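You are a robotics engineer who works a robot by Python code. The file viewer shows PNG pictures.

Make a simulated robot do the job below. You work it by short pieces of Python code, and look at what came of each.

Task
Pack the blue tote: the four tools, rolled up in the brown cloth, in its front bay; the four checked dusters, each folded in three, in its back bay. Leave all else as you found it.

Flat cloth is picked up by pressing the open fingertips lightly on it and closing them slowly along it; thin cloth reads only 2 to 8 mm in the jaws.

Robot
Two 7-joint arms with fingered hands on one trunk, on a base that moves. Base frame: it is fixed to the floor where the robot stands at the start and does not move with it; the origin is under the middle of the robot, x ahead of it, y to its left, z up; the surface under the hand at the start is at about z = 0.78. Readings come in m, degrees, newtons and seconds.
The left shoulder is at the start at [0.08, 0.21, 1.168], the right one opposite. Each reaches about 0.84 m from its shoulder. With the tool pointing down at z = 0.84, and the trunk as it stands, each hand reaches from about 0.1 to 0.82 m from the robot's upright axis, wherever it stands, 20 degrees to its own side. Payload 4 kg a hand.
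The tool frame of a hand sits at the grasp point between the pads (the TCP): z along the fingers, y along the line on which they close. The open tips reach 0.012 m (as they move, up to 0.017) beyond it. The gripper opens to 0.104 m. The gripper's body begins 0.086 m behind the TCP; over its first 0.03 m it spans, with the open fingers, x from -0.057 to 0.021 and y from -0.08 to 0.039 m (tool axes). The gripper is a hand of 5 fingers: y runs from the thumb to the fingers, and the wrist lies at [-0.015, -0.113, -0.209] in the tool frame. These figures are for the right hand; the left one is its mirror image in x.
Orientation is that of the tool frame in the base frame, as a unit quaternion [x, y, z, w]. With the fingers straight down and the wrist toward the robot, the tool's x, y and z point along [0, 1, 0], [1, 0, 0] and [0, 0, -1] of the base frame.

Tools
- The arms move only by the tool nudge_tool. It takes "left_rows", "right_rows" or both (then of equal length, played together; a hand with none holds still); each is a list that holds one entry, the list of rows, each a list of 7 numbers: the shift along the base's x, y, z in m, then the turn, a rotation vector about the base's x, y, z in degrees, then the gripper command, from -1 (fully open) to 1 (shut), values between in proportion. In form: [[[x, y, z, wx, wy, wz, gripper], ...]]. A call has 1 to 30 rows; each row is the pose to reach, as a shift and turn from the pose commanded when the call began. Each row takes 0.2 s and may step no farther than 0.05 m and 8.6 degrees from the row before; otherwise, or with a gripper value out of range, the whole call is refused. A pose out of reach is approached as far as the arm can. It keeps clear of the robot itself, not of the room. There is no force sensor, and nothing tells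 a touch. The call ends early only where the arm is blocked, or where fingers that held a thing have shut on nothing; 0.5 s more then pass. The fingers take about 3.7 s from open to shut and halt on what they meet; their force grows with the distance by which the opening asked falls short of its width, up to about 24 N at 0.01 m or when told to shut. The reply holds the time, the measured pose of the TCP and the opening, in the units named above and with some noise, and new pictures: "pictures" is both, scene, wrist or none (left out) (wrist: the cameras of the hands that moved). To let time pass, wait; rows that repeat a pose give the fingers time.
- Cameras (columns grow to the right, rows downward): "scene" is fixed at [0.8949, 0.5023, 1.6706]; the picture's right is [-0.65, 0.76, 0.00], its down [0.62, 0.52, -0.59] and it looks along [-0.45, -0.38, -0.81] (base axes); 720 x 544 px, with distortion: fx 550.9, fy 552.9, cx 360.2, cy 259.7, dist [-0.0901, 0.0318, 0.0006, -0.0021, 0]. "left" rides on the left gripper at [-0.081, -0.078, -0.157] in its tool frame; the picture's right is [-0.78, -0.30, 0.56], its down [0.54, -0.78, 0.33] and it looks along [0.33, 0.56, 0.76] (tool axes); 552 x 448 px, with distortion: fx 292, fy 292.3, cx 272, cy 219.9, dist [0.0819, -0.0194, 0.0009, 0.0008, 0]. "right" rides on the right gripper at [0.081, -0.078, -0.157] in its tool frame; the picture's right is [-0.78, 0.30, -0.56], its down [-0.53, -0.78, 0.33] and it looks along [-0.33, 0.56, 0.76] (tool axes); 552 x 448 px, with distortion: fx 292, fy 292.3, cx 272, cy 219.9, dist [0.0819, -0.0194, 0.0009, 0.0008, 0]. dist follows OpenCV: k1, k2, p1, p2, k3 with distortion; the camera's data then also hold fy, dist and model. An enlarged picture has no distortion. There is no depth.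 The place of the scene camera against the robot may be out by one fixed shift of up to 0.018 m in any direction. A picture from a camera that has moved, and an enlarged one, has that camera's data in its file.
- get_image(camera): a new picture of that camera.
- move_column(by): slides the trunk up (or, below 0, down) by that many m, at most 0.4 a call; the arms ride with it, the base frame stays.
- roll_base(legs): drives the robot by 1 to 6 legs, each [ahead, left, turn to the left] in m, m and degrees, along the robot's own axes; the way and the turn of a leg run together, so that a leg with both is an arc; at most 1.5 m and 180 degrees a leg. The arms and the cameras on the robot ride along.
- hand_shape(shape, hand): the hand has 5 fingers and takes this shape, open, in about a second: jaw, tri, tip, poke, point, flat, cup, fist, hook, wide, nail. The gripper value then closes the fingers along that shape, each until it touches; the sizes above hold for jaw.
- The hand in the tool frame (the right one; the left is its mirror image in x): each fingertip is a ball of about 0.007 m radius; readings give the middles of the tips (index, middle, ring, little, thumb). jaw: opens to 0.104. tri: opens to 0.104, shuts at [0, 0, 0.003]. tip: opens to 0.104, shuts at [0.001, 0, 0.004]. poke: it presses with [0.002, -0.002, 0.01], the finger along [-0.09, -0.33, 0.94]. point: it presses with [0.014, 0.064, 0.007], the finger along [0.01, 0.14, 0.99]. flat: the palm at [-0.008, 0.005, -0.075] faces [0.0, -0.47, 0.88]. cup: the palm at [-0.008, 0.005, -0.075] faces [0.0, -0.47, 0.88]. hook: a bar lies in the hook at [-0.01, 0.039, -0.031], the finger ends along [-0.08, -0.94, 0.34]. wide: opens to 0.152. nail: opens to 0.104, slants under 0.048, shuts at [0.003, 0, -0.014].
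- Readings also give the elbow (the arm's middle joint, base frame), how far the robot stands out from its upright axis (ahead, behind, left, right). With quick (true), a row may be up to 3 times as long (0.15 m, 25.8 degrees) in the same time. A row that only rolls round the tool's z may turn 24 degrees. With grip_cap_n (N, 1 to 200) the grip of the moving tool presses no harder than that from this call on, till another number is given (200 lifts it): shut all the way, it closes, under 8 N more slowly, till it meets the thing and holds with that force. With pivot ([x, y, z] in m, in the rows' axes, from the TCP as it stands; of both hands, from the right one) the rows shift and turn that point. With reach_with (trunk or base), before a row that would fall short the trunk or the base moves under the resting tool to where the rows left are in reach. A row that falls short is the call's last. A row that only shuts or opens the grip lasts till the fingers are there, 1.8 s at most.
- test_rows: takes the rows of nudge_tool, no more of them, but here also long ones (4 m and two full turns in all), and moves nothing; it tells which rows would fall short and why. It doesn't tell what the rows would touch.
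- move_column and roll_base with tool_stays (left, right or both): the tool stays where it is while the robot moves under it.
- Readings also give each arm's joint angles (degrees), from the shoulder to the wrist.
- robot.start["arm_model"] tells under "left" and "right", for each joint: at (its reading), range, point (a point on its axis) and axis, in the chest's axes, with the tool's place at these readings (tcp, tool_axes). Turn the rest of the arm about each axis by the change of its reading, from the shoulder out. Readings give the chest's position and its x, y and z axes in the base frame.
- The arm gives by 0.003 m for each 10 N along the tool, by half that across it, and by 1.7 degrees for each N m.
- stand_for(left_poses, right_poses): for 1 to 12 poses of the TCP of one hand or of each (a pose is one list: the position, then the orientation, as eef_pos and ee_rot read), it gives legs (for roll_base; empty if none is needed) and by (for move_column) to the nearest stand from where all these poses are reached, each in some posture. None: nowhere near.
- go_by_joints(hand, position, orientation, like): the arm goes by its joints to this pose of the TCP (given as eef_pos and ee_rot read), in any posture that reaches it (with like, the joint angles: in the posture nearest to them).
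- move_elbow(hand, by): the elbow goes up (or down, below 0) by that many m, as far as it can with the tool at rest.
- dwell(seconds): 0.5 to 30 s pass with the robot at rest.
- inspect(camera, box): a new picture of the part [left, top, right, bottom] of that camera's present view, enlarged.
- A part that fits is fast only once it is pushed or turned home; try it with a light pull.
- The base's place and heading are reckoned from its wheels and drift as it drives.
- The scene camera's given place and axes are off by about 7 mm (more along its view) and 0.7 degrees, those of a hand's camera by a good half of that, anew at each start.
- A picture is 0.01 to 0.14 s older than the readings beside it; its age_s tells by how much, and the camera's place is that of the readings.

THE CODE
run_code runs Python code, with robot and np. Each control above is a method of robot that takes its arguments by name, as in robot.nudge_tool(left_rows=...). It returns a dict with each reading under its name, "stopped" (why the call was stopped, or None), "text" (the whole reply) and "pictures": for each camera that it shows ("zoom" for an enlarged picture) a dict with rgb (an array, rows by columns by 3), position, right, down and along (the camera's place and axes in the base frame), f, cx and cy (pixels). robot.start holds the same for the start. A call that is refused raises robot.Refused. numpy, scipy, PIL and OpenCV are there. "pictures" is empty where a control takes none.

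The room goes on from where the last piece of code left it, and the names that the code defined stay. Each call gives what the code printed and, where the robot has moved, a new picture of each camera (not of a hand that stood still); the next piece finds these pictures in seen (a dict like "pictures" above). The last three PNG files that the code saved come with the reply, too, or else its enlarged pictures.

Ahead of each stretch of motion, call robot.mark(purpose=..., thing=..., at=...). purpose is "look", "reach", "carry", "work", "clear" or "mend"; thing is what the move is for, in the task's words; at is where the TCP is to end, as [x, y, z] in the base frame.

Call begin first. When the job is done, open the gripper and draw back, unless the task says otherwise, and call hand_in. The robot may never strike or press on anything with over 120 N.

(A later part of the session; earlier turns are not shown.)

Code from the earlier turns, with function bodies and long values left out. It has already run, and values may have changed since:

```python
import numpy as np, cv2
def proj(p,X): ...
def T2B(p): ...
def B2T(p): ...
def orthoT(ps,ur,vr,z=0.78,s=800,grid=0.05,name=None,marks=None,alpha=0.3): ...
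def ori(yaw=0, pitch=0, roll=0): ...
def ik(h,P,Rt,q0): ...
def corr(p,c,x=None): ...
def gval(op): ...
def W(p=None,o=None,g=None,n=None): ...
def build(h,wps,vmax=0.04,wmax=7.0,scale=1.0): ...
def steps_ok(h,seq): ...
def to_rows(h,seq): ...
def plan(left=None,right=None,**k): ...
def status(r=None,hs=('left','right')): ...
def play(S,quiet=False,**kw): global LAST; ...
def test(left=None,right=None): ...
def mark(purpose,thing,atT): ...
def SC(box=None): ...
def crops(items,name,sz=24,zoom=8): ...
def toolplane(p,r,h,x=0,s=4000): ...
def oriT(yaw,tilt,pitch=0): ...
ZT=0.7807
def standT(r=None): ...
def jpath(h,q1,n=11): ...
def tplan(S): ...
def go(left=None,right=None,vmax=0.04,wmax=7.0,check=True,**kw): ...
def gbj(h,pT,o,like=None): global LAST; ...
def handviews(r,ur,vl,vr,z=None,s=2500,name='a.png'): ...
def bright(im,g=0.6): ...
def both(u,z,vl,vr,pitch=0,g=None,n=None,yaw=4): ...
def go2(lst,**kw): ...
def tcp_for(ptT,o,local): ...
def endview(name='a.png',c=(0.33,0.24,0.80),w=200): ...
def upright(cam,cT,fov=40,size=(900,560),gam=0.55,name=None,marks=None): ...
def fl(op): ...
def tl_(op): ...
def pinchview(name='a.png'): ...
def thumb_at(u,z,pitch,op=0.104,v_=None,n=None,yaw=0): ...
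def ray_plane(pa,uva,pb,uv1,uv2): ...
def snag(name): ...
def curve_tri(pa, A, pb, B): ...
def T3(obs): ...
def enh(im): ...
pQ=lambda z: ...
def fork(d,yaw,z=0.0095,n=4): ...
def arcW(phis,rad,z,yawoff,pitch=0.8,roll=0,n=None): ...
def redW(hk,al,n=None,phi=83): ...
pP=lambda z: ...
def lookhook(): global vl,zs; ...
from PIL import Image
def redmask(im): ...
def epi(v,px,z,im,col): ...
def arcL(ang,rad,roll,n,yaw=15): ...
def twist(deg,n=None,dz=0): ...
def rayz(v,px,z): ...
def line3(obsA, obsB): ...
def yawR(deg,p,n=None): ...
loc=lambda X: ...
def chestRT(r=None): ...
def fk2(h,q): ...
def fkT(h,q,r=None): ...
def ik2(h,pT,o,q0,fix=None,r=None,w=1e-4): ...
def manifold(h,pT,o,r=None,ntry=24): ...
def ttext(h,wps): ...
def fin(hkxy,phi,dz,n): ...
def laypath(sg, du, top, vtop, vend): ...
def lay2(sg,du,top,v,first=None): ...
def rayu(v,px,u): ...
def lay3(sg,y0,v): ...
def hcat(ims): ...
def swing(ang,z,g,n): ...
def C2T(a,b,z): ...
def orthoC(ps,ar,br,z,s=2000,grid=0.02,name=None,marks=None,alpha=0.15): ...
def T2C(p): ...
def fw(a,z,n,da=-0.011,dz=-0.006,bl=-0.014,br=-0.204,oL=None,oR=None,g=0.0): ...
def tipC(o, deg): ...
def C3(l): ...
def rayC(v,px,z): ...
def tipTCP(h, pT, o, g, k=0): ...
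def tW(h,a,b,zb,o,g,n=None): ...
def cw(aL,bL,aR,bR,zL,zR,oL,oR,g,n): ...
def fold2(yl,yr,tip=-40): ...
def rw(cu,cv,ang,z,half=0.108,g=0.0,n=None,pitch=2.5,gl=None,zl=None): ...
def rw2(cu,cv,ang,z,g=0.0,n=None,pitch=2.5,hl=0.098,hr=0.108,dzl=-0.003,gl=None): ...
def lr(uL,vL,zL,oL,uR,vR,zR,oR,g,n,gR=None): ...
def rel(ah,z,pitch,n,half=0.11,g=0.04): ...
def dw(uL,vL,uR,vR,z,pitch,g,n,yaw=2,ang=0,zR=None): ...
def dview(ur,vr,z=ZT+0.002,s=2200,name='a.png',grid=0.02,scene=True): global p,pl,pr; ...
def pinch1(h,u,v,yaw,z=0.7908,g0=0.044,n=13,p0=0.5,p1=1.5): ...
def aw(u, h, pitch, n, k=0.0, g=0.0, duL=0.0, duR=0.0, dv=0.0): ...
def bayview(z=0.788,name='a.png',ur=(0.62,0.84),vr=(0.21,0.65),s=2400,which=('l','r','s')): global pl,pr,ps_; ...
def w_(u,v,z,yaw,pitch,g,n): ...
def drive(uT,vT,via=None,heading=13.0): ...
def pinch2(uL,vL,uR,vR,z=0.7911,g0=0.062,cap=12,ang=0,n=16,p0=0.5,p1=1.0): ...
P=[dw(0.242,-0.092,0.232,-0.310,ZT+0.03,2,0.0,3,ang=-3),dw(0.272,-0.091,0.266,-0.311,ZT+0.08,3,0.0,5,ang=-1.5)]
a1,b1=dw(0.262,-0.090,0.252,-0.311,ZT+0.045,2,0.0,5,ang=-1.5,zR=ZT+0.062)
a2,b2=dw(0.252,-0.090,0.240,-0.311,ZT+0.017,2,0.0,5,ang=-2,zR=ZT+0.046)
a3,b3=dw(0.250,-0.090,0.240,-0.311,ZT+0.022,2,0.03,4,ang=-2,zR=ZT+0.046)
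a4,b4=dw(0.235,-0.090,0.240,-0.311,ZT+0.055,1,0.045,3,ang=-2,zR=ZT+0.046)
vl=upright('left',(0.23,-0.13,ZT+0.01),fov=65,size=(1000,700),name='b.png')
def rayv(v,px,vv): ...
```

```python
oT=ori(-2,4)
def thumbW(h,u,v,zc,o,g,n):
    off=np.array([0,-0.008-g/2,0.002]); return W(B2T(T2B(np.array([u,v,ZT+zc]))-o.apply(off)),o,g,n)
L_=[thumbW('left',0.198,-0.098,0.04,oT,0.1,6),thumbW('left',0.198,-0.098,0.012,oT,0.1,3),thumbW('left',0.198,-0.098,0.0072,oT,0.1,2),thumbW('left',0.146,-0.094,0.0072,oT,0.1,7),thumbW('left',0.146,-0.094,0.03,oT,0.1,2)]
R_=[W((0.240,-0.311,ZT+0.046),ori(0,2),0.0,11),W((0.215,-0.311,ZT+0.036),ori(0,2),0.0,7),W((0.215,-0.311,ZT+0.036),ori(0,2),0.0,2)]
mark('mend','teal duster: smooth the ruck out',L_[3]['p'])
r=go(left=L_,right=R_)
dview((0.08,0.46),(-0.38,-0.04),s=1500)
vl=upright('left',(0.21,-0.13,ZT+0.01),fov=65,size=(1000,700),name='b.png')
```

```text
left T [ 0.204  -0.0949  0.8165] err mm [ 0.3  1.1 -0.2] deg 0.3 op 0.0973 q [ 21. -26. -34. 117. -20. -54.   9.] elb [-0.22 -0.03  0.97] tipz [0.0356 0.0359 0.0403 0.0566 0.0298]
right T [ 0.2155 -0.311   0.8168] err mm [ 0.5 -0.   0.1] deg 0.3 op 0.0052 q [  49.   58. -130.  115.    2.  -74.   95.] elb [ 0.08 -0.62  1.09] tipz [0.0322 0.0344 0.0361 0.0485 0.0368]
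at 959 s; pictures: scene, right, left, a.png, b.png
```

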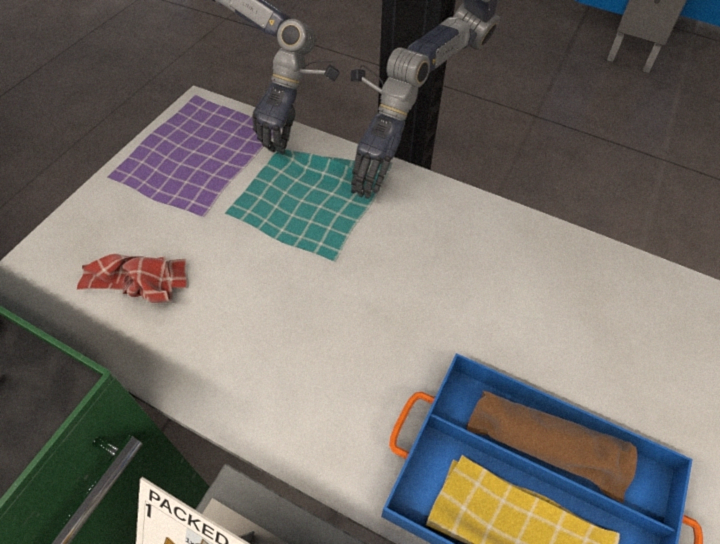

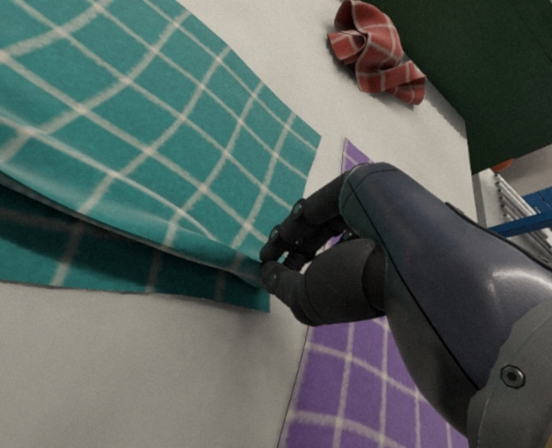

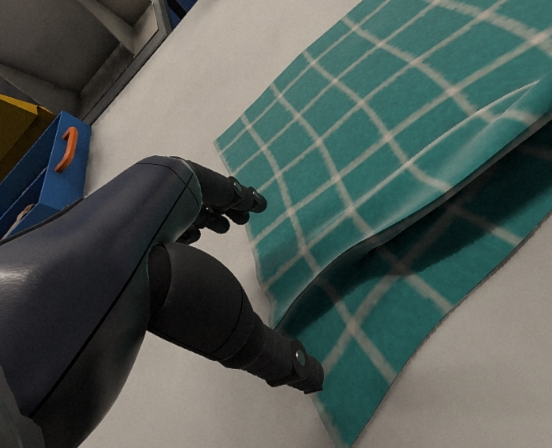

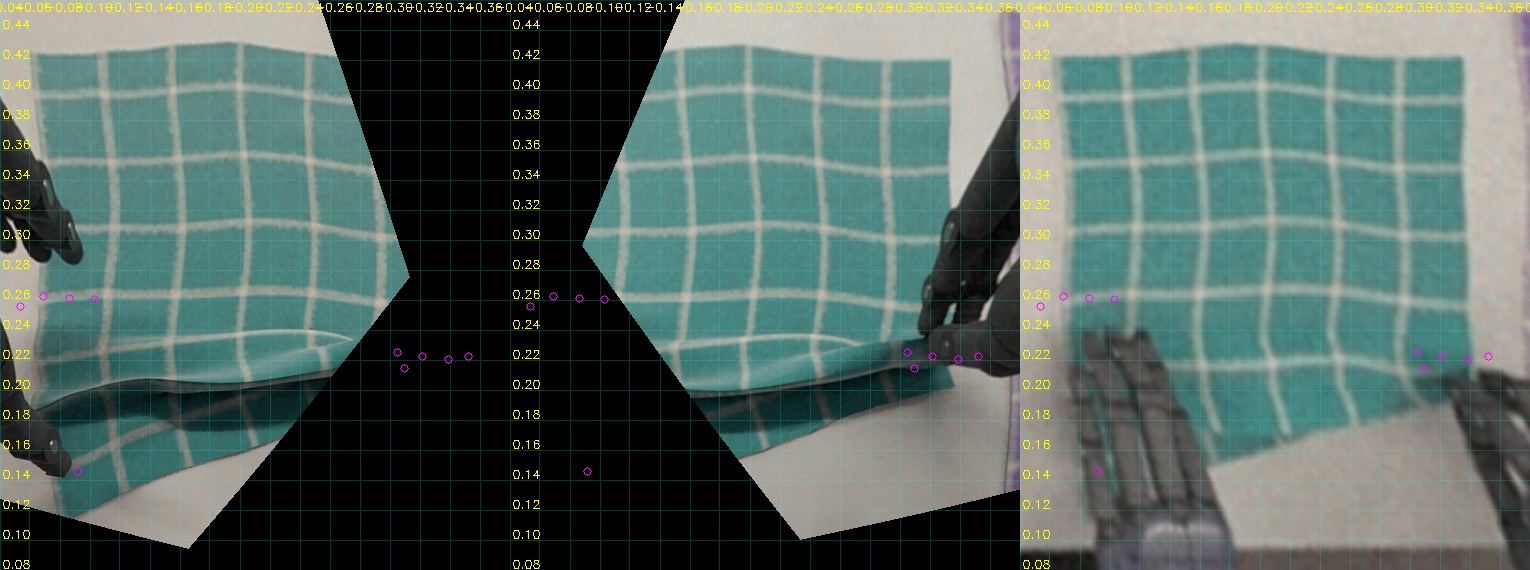

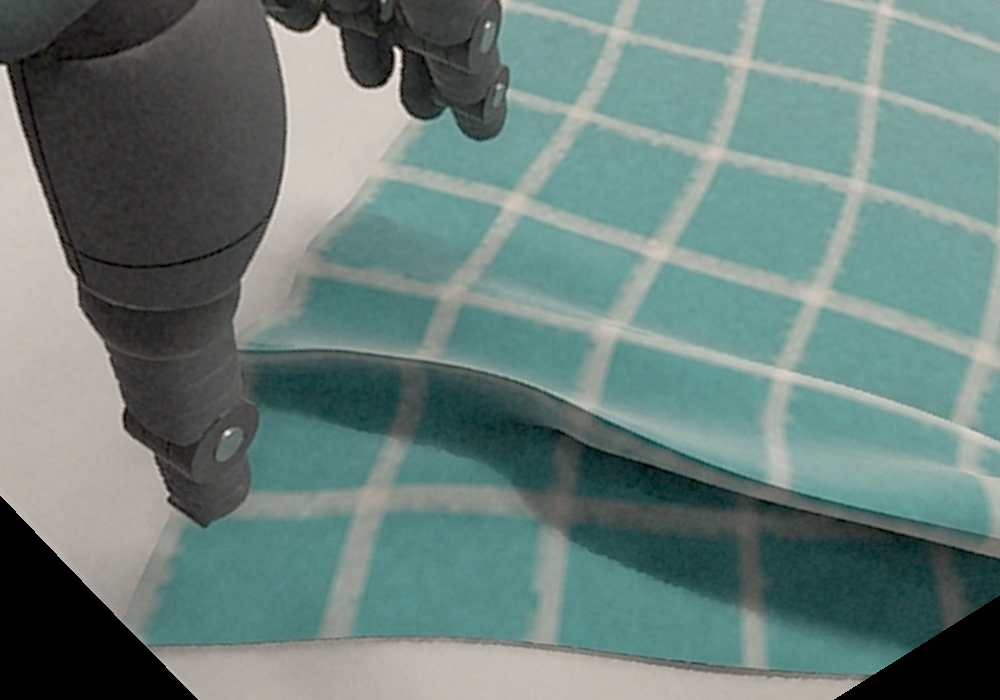

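```python
L_=[W((0.199,-0.095,ZT+0.036),ori(4,2),0.03,9)]+pinch1('left',0.199,-0.095,4,z=0.7916,g0=0.03,n=9,p0=1.5,p1=2.5)
L_[1]['n']=3
mark('mend','teal duster: pinch the ridge',(0.199,-0.095,0.7916))
r=go(left=L_,grip_cap_n=12)
pinchview('b.png')
```

```text
left T [ 0.1996 -0.0943  0.7923] err mm [0.6 0.7 0.7] deg 0.1 op 0.0078 q [ 25. -28. -37. 113. -27. -51.  17.] elb [-0.22 -0.04  0.98] tipz [0.0079 0.0093 0.0114 0.0238 0.0119]
at 965 s; pictures: scene, left, b.png
```

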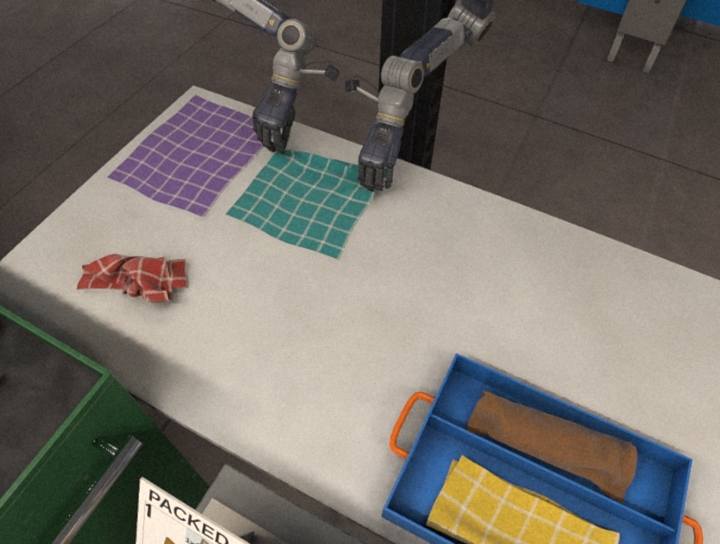

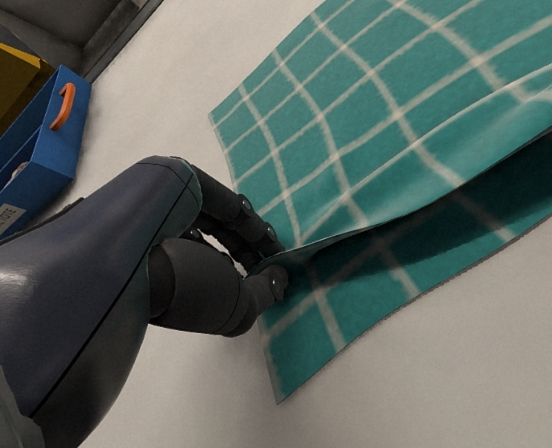

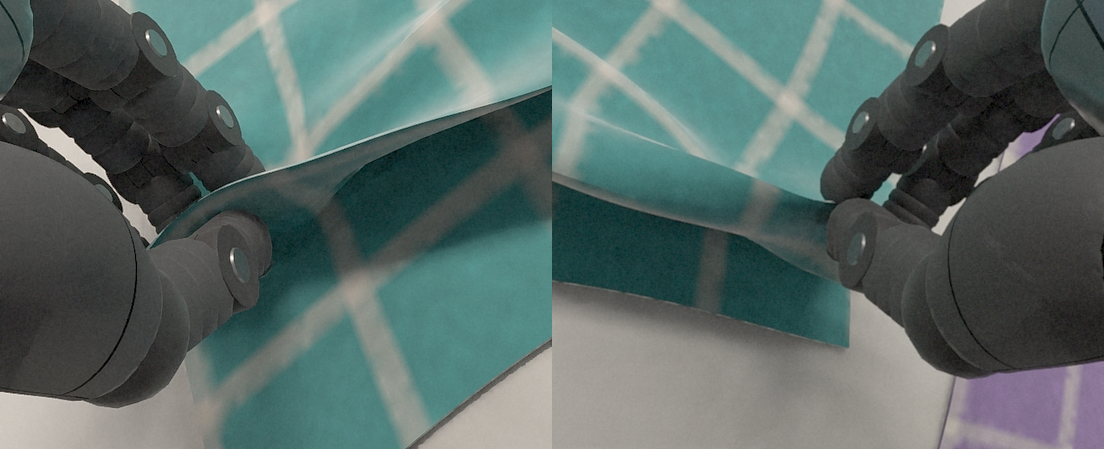

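```python
mark('carry','teal duster',(0.42,-0.093,ZT+0.25))
P=[dw(0.208,-0.094,0.222,-0.311,ZT+0.032,2,0.0,3,zR=ZT+0.046,ang=2),dw(0.255,-0.093,0.258,-0.312,ZT+0.078,3,0.0,4,zR=ZT+0.09),
   dw(0.335,-0.093,0.335,-0.312,ZT+0.16,6,0.0,6,zR=ZT+0.174),dw(0.41,-0.093,0.41,-0.312,ZT+0.235,9,0.0,6,zR=ZT+0.249),dw(0.425,-0.093,0.425,-0.312,ZT+0.305,12,0.0,7,zR=ZT+0.319)]
r=go2(P)
vl=upright('left',(0.425,-0.17,ZT+0.2),fov=80,size=(900,700),name='a.png')
vr=upright('right',(0.425,-0.23,ZT+0.2),fov=80,size=(900,700),name='b.png')
p=SC(); c=np.array(proj(p,T2B((0.425,-0.2,ZT+0.2)))).ravel()
z=SC([int(c[0]-100),int(c[1]-80),int(c[0]+100),int(c[1]+71)]); Image.fromarray(bright(z['rgb'],0.8)).save('c.png')
```

```text
left T [ 0.4259 -0.0921  1.0855] err mm [ 0.9  0.9 -0.2] deg 0.3 op 0.0078 q [ 12.  52. -33. 100.  11. -97.  26.] elb [0.14 0.07 1.03] tipz [0.303  0.3033 0.3055 0.3181 0.3043]
right T [ 0.4251 -0.3115  1.0992] err mm [ 0.1  0.5 -0.5] deg 0.3 op 0.0052 q [ 36.  92. -82.  99.  50. -74.  64.] elb [ 0.15 -0.61  1.24] tipz [0.3164 0.3181 0.3195 0.3321 0.3189]
at 971 s; pictures: scene, right, left, a.png, b.png, c.png
```

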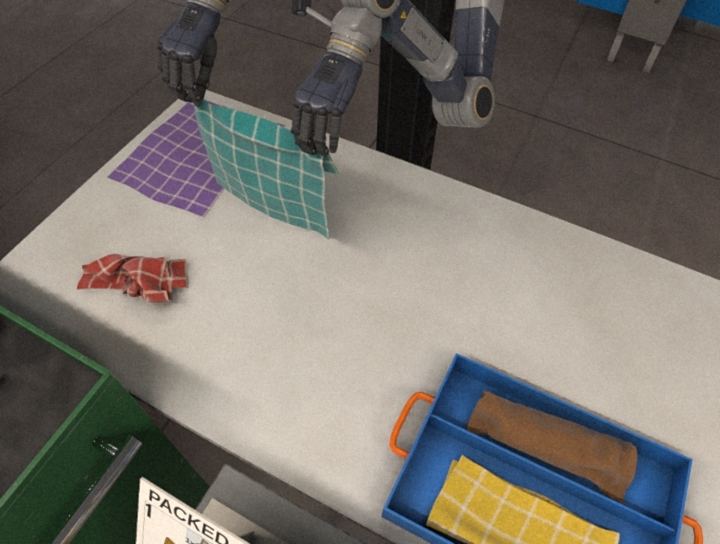

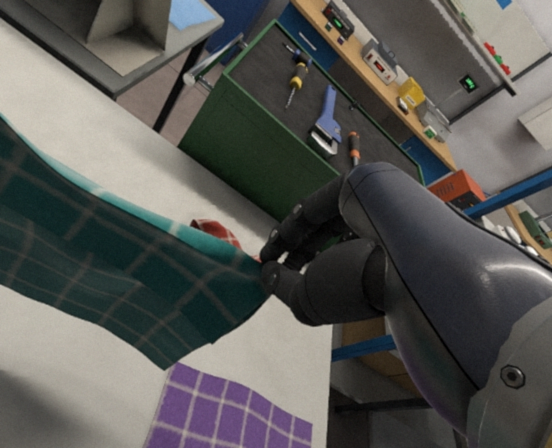

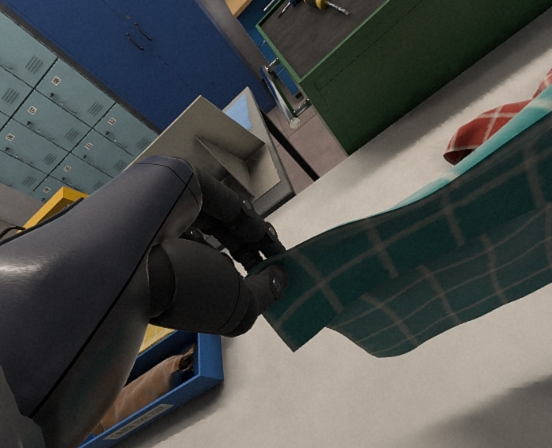

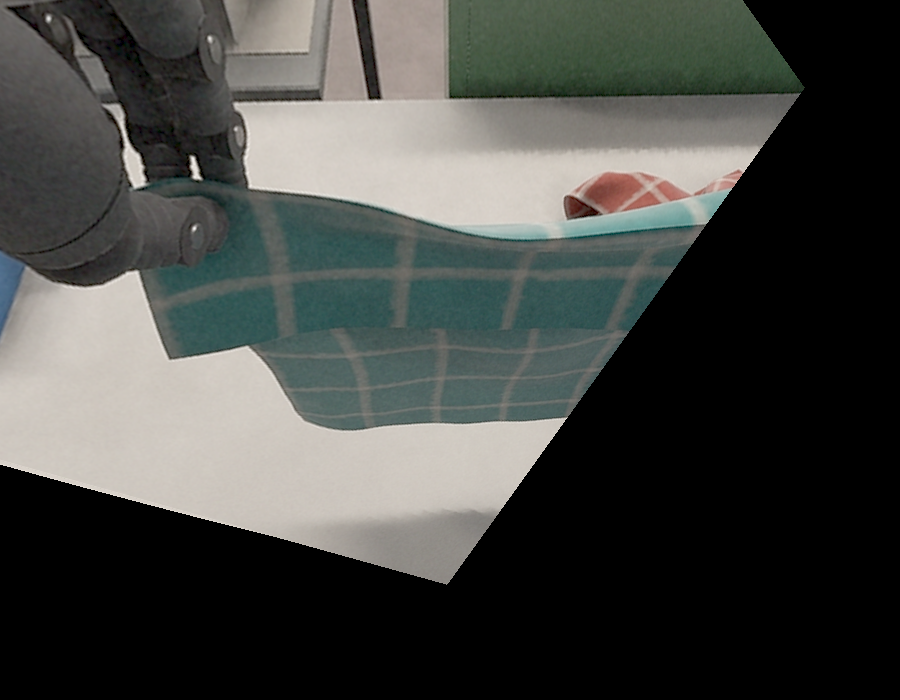

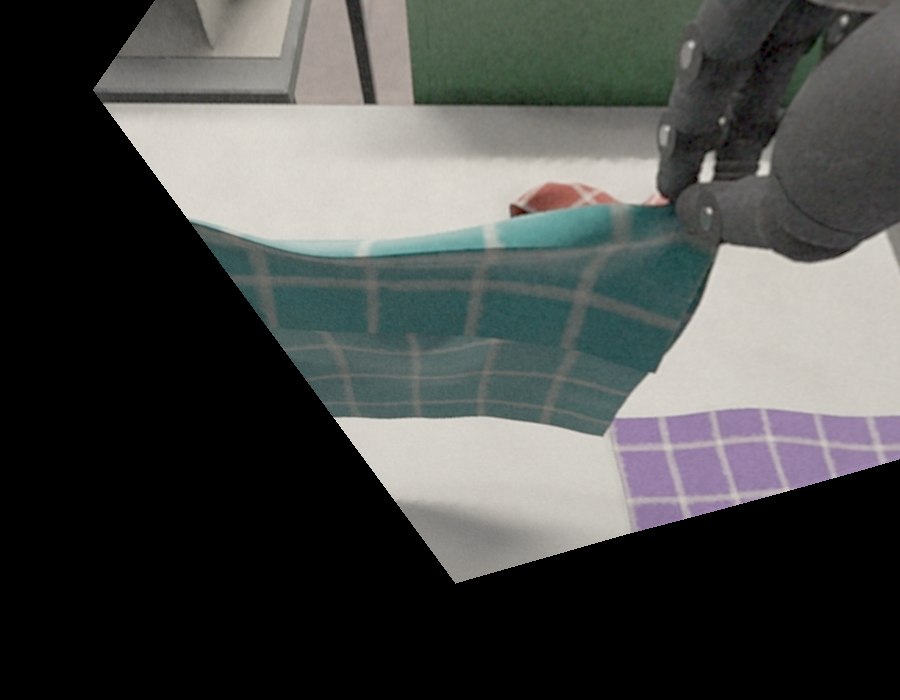

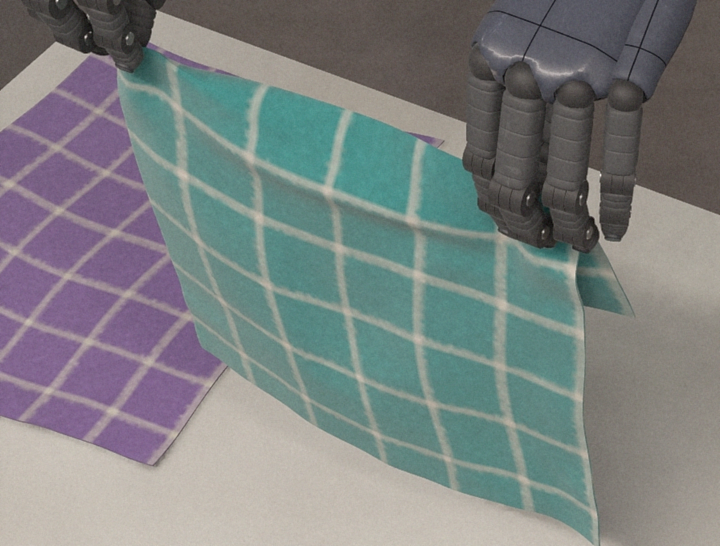

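```python
print('L bottom',T3([(vl,(303,417)),(z,(598,547))]))
print('R bottom',T3([(vr,(605,435)),(z,(201,347))]))
print('short L',T3([(vl,(170,358)),(z,(635,316))]))
print('short mid',T3([(vl,(505,328)),(vr,(373,332))]))
print('long mid bottom',T3([(vl,(502,421)),(vr,(420,417)),(z,(385,464))]))
print('crease mid',T3([(vl,(530,245)),(vr,(372,258))]))
for u_ in (0.41,0.42,0.43): print('short R',np.round(rayu(vr,(655,372),u_)-[0,0,ZT],3),'apexL',np.round(rayu(vl,(215,185),u_)-[0,0,ZT],3))
```

```text
L bottom (array([ 0.4309, -0.0678,  0.0797]), array([0.0001, 0.0001]))
R bottom (array([ 0.413 , -0.341 ,  0.0821]), array([0.0003, 0.0003]))
short L (array([ 0.407 , -0.0547,  0.2378]), array([0.0004, 0.0004]))
short mid (array([ 0.4204, -0.1938,  0.2307]), array([0.0005, 0.0005]))
long mid bottom (array([ 0.4282, -0.2072,  0.0682]), array([0.0003, 0.0005, 0.0004]))
crease mid (array([ 0.4296, -0.1989,  0.2785]), array([0.0005, 0.0005]))
short R [ 0.41  -0.332  0.21 ] apexL [ 0.41  -0.112  0.335]
short R [ 0.42  -0.342  0.186] apexL [ 0.42  -0.106  0.324]
short R [ 0.43  -0.352  0.161] apexL [ 0.43  -0.1    0.313]
at 971 s; pictures: none, as the robot has not moved
```

```python
mark('carry','teal duster: to the back bay',(0.61,0.546,ZT+0.325))
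r=go2([dw(0.428,-0.090,0.428,-0.315,ZT+0.325,13,0.0,3,zR=ZT+0.339)])
r=drive(0.025,0.433)
pl=corr(robot.get_image(camera='left')['pictures']['left'],'left'); pr=corr(robot.get_image(camera='right')['pictures']['right'],'right')
A=orthoT([pl],(0.48,0.70),(0.5,0.70),z=0.842,s=3000,grid=0.02,alpha=0.15); B=orthoT([pr],(0.48,0.70),(0.16,0.36),z=0.842,s=3000,grid=0.02,alpha=0.15)
Image.fromarray(bright(np.hstack([A,B]),0.7)).save('a.png')
```

```text
left T [ 0.4286 -0.0892  1.1054] err mm [ 0.6  0.8 -0.3] deg 0.3 op 0.0078 q [ 12.  54. -32. 100.  11. -98.  26.] elb [0.15 0.07 1.04] tipz [0.3231 0.324  0.3255 0.3381 0.3241]
right T [ 0.4285 -0.3147  1.1192] err mm [ 0.5  0.3 -0.5] deg 0.3 op 0.0052 q [ 37.  94. -80.  98.  52. -74.  63.] elb [ 0.15 -0.61  1.25] tipz [0.3365 0.3382 0.3396 0.3522 0.3389]
left T [0.6139 0.5374 1.1061] err mm [0. 0. 0.] deg 0.0 op 0.0078 q [ 12.  54. -32. 100.  11. -98.  26.] elb [0.34 0.7  1.04] tipz [0.3238 0.3247 0.3263 0.3389 0.3248]
right T [0.6113 0.3116 1.1194] err mm [0. 0. 0.] deg 0.0 op 0.0052 q [ 37.  94. -80.  98.  52. -74.  63.] elb [0.33 0.03 1.25] tipz [0.3367 0.3384 0.3397 0.3523 0.3391]
None [0.0305 0.4348] [-0.0709, 0.4279, 11.7]
at 978 s; pictures: scene, right, left, a.png
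```

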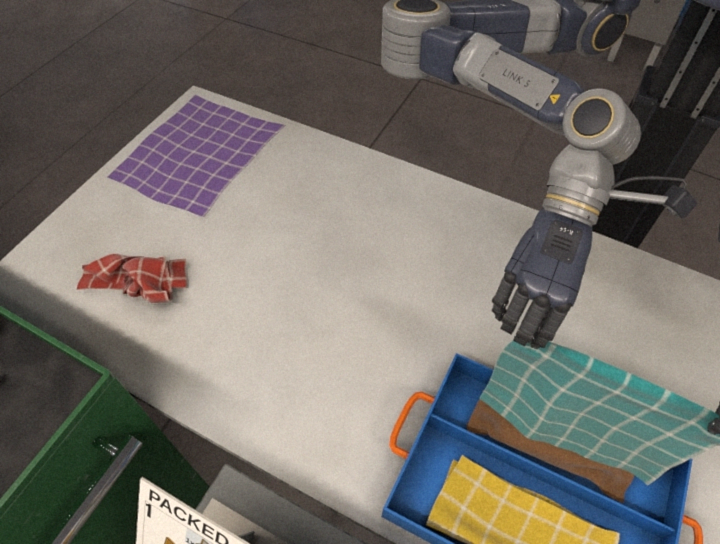

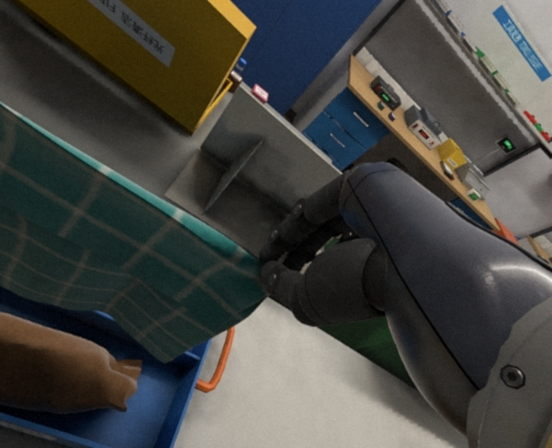

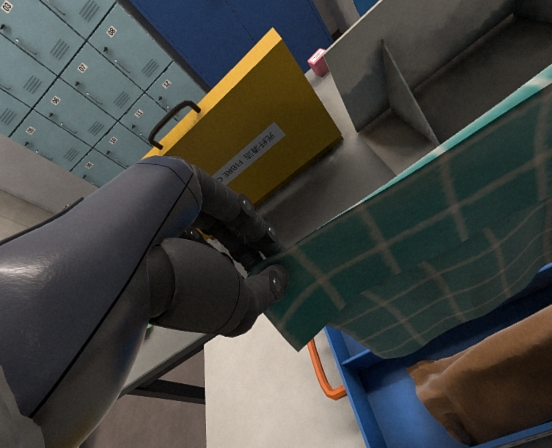

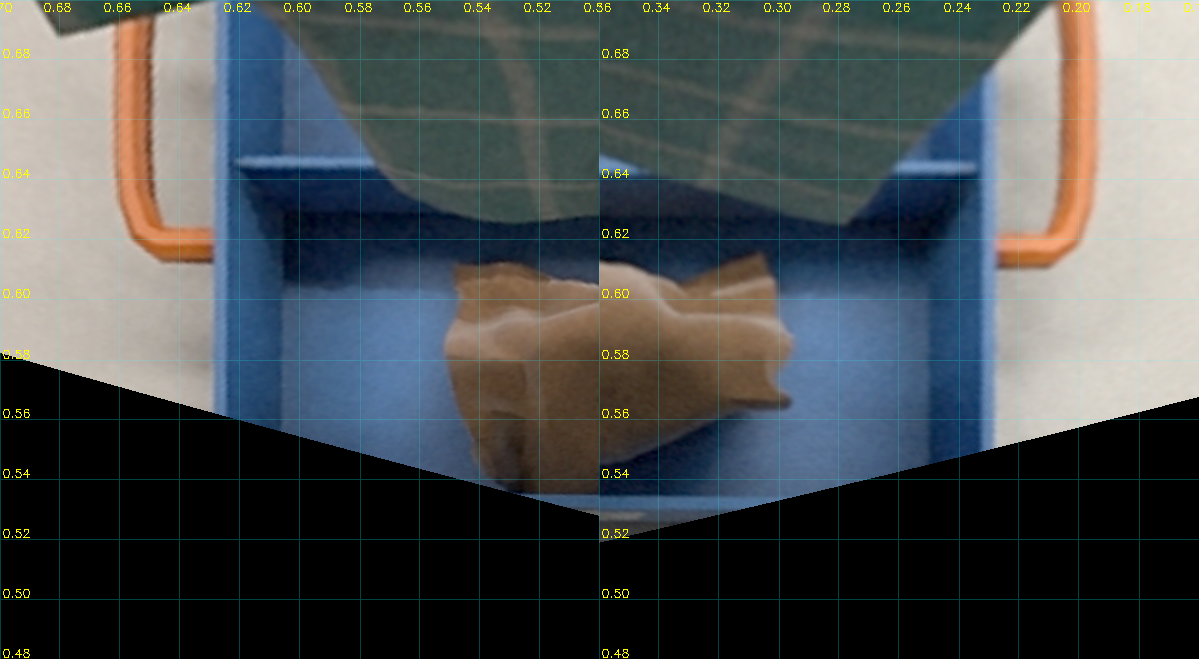

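```python
DV=dict(vL=0.5425,vR=0.3195,dL=0.011,dR=-0.003,zf=0.793)
P=[aw(0.650,0.318,13,4),aw(0.672,0.295,13,4),aw(0.676,0.250,13,6)]
Q1=[aw(0.683,0.233,13,2),aw(0.704,0.216,13,3),aw(0.790,0.130,15,10)]
Q2=[aw(0.796,0.114,15,3),aw(0.788,0.102,14,2,k=0.05),aw(0.738,0.060,8,6,k=0.4),aw(0.694,0.028,4,5,k=0.85),aw(0.682,0.019,2,3,k=1)]
print(ttext('left',[a for a,b in P+Q1+Q2]),ttext('right',[b for a,b in P+Q1+Q2]))
mark('carry','teal duster: to the back bay',P[-1][0]['p'])
r=go2(P)
z=SC([450,350,706,544]); Image.fromarray(z['rgb']).save('c.png')
vl=upright('left',(0.68,0.47,ZT+0.08),fov=70,size=(900,700),name='a.png')
vr=upright('right',(0.68,0.39,ZT+0.08),fov=70,size=(900,700),name='b.png')
```

```text
(48, 'every row is in reach') (48, 'every row is in reach')
left T [0.6764 0.5442 1.0316] err mm [ 0.4  1.7 -0.4] deg 0.4 op 0.0078 q [ 12.  49. -33.  86.   8. -80.  24.] elb [0.32 0.7  1.02] tipz [0.2493 0.2502 0.2517 0.2644 0.2503]
right T [0.6759 0.3211 1.0459] err mm [-0.1  1.6 -0.1] deg 0.2 op 0.0052 q [ 30.  86. -88.  84.  44. -62.  61.] elb [0.35 0.05 1.22] tipz [0.2633 0.2649 0.2662 0.2787 0.2656]
at 982 s; pictures: scene, right, left, c.png, a.png, b.png
```

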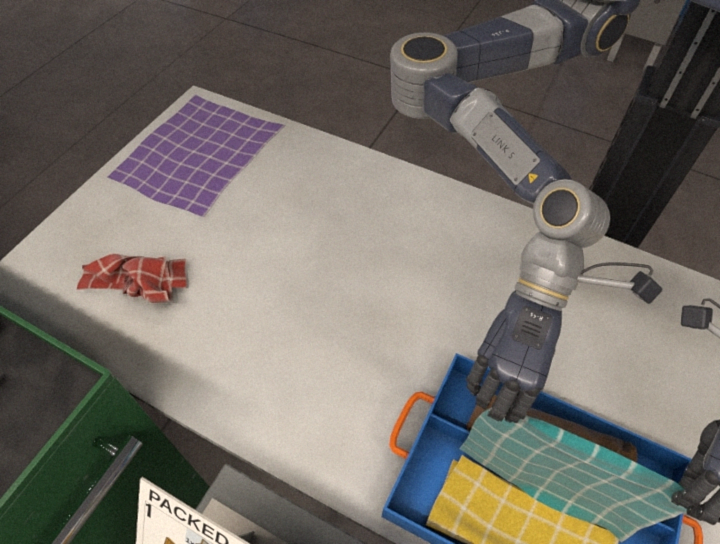

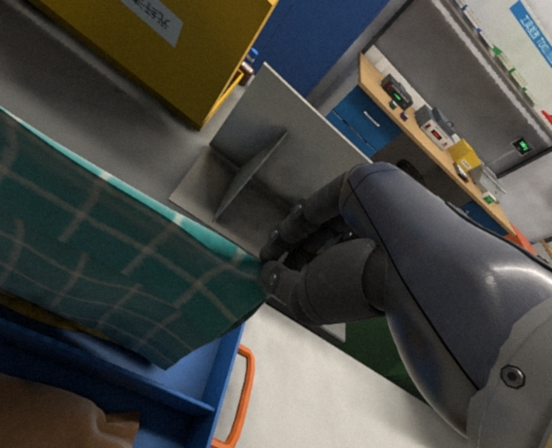

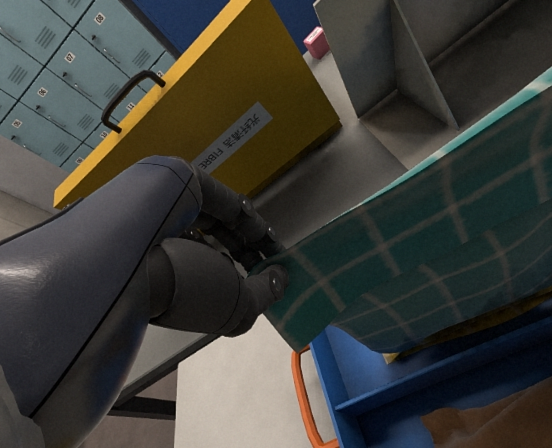

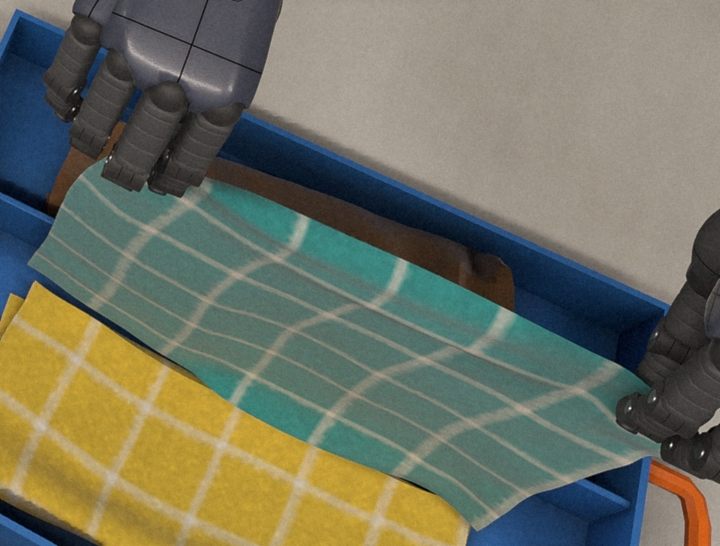

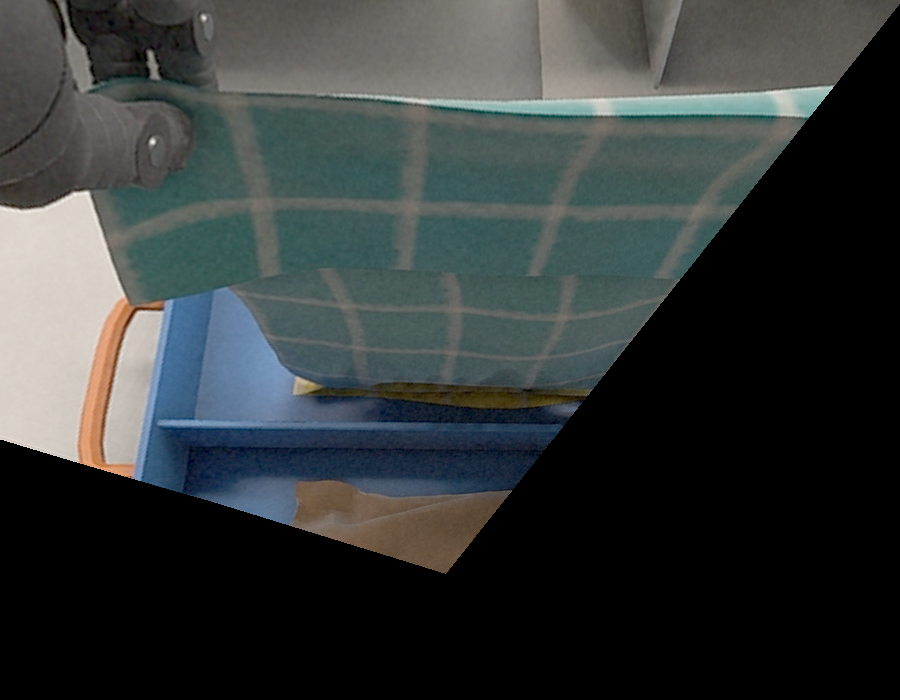

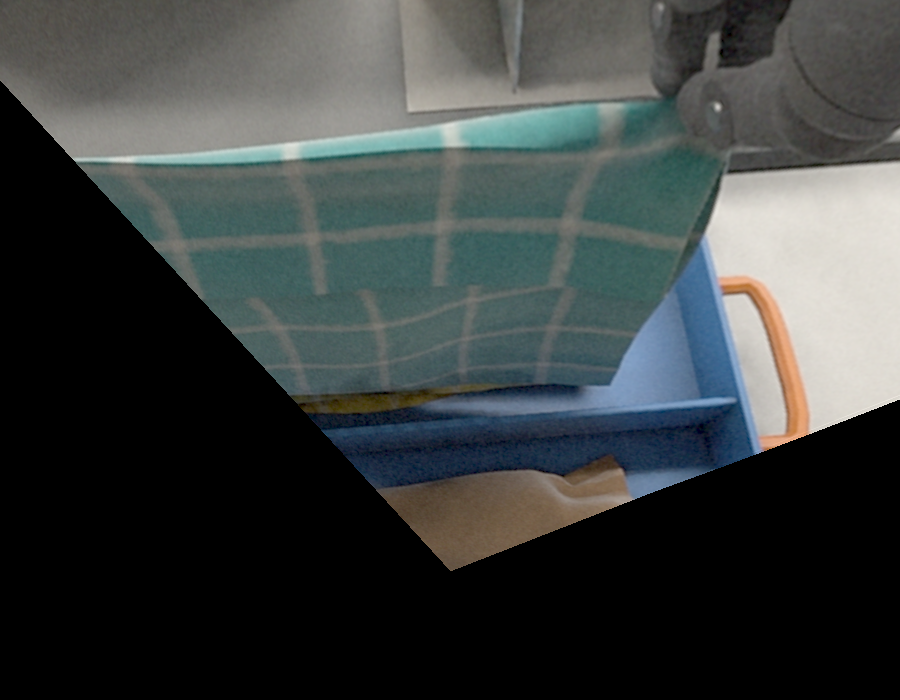

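```python
print('L',T3([(vl,(282,368)),(z,(478,530))]),'R',T3([(vr,(611,384)),(z,(28,264))]))
print('yellow corner L',T3([(vl,(293,394)),(z,(470,528))]))
for px in ((165,355),(235,402),(310,445),(400,474)): print(px,np.round(rayz(z,px,0.80),3))
```

```text
L (array([0.685 , 0.5661, 0.037 ]), array([0.0003, 0.0003])) R (array([0.6664, 0.2984, 0.0407]), array([0.0027, 0.0027]))
yellow corner L (array([0.6777, 0.5675, 0.012 ]), array([0.0029, 0.0029]))
(165, 355) [0.672 0.391 0.8  ]
(235, 402) [0.678 0.435 0.8  ]
(310, 445) [0.68  0.479 0.8  ]
(400, 474) [0.671 0.528 0.8  ]
at 982 s; pictures: none, as the robot has not moved
```

```python
mark('work','teal duster: lay the first third',(0.70,0.5425,1.01))
r=go2([aw(0.662,0.260,13,3),aw(0.664,0.250,13,2),aw(0.690,0.236,13,4),aw(0.712,0.214,13,3)])
z=SC([450,350,706,544]); Image.fromarray(z['rgb']).save('c.png')
vl=upright('left',(0.69,0.47,ZT+0.05),fov=70,size=(900,600),name='a.png')
vr=upright('right',(0.69,0.39,ZT+0.05),fov=70,size=(900,600),name='b.png')
```

```text
left T [0.7124 0.5441 0.9953] err mm [ 0.4  1.6 -0.7] deg 0.4 op 0.0078 q [ 11.  49. -34.  75.   8. -70.  24.] elb [0.32 0.69 1.03] tipz [0.213  0.2139 0.2154 0.2281 0.214 ]
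right T [0.7115 0.3214 1.0107] err mm [-0.5  1.9  0.7] deg 0.2 op 0.0052 q [ 26.  82. -89.  74.  42. -56.  58.] elb [0.36 0.07 1.2 ] tipz [0.2281 0.2297 0.231  0.2435 0.2304]
at 985 s; pictures: scene, right, left, c.png, a.png, b.png
```

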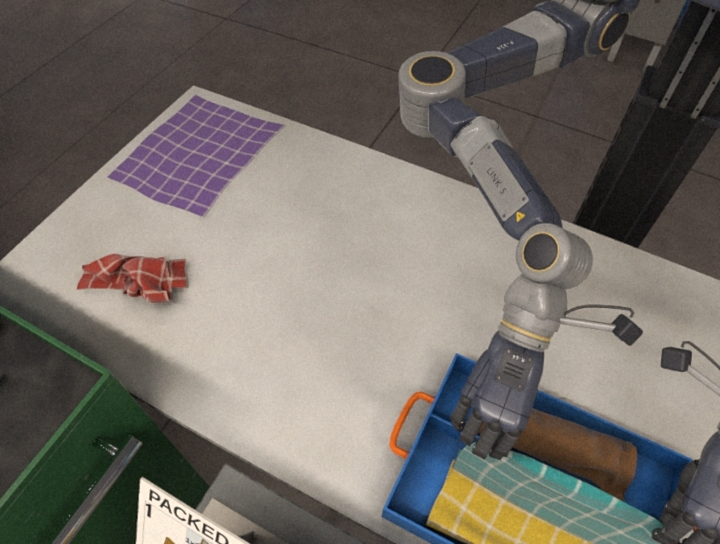

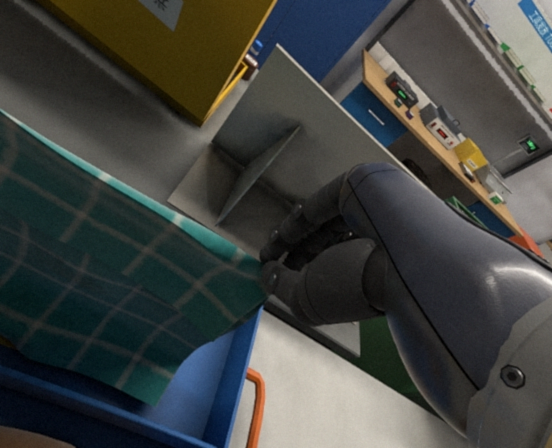

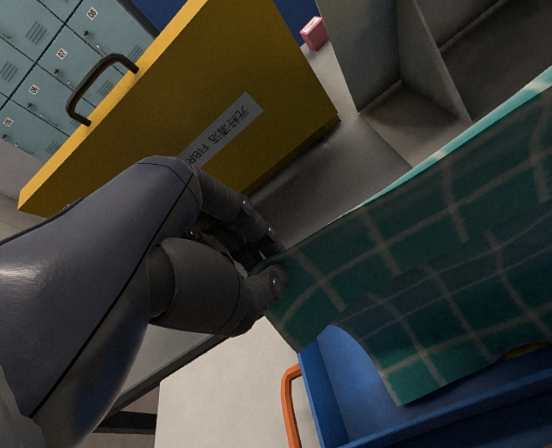

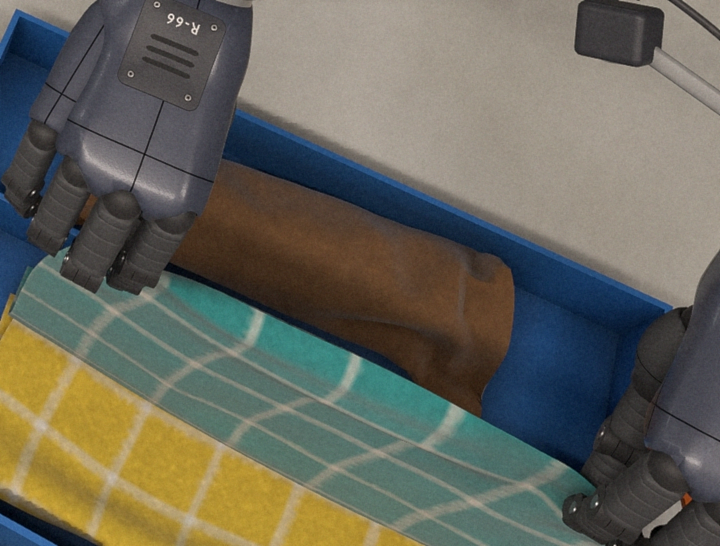

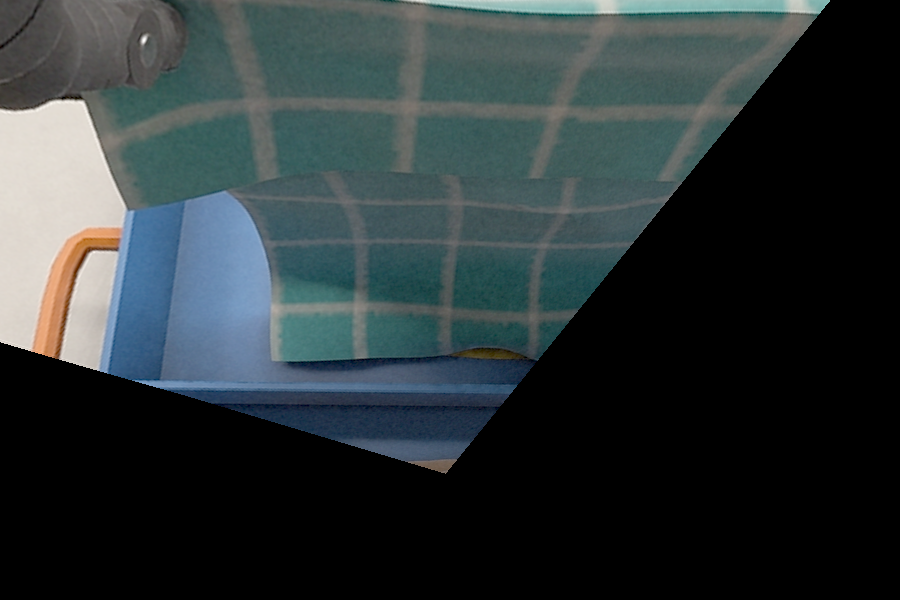

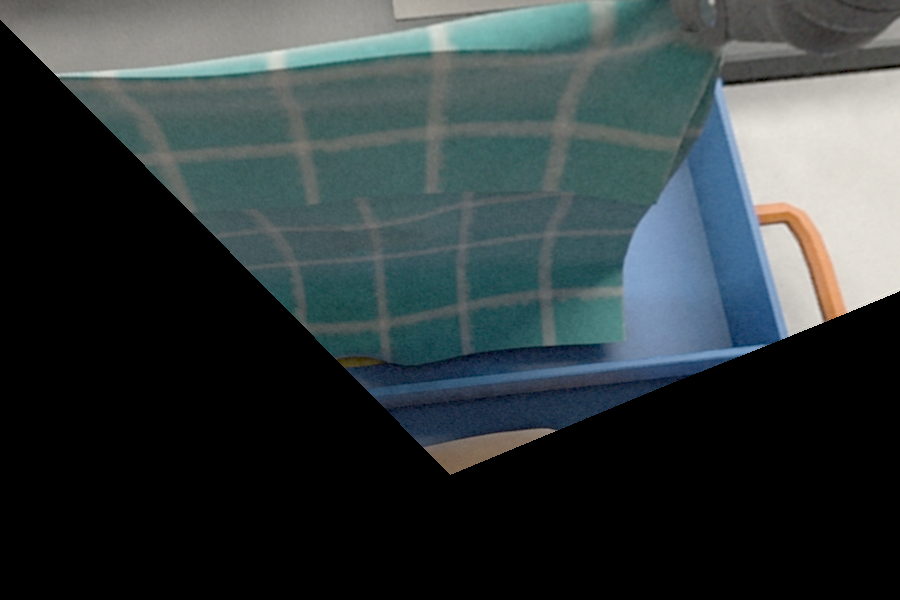

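```python
for v_,px in ((vl,(272,360)),(vl,(430,357)),(vl,(495,347)),(vr,(410,365)),(vr,(500,349)),(vr,(623,342))): print(np.round(rayz(v_,px,0.797),4))
r=go2([aw(0.790,0.134,15,9)])
bayview(z=0.797,s=2000)
```

```text
[0.6671 0.5629 0.797 ]
[0.669  0.4804 0.797 ]
[0.6744 0.4463 0.797 ]
[0.6654 0.4151 0.797 ]
[0.6687 0.3644 0.797 ]
[0.6649 0.2954 0.797 ]
left T [0.7907 0.544  0.9156] err mm [ 0.7  1.5 -0.4] deg 0.3 op 0.0078 q [  5.  55. -33.  45.   8. -45.  24.] elb [0.35 0.67 1.05] tipz [0.1337 0.1345 0.1359 0.1485 0.1342]
right T [0.79   0.321  0.9298] err mm [-0.   1.5 -0.2] deg 0.3 op 0.0052 q [ 13.  75. -90.  44.  41. -37.  51.] elb [0.38 0.13 1.16] tipz [0.1475 0.1491 0.1504 0.1629 0.1495]
at 988 s; pictures: scene, right, left, a.png
```

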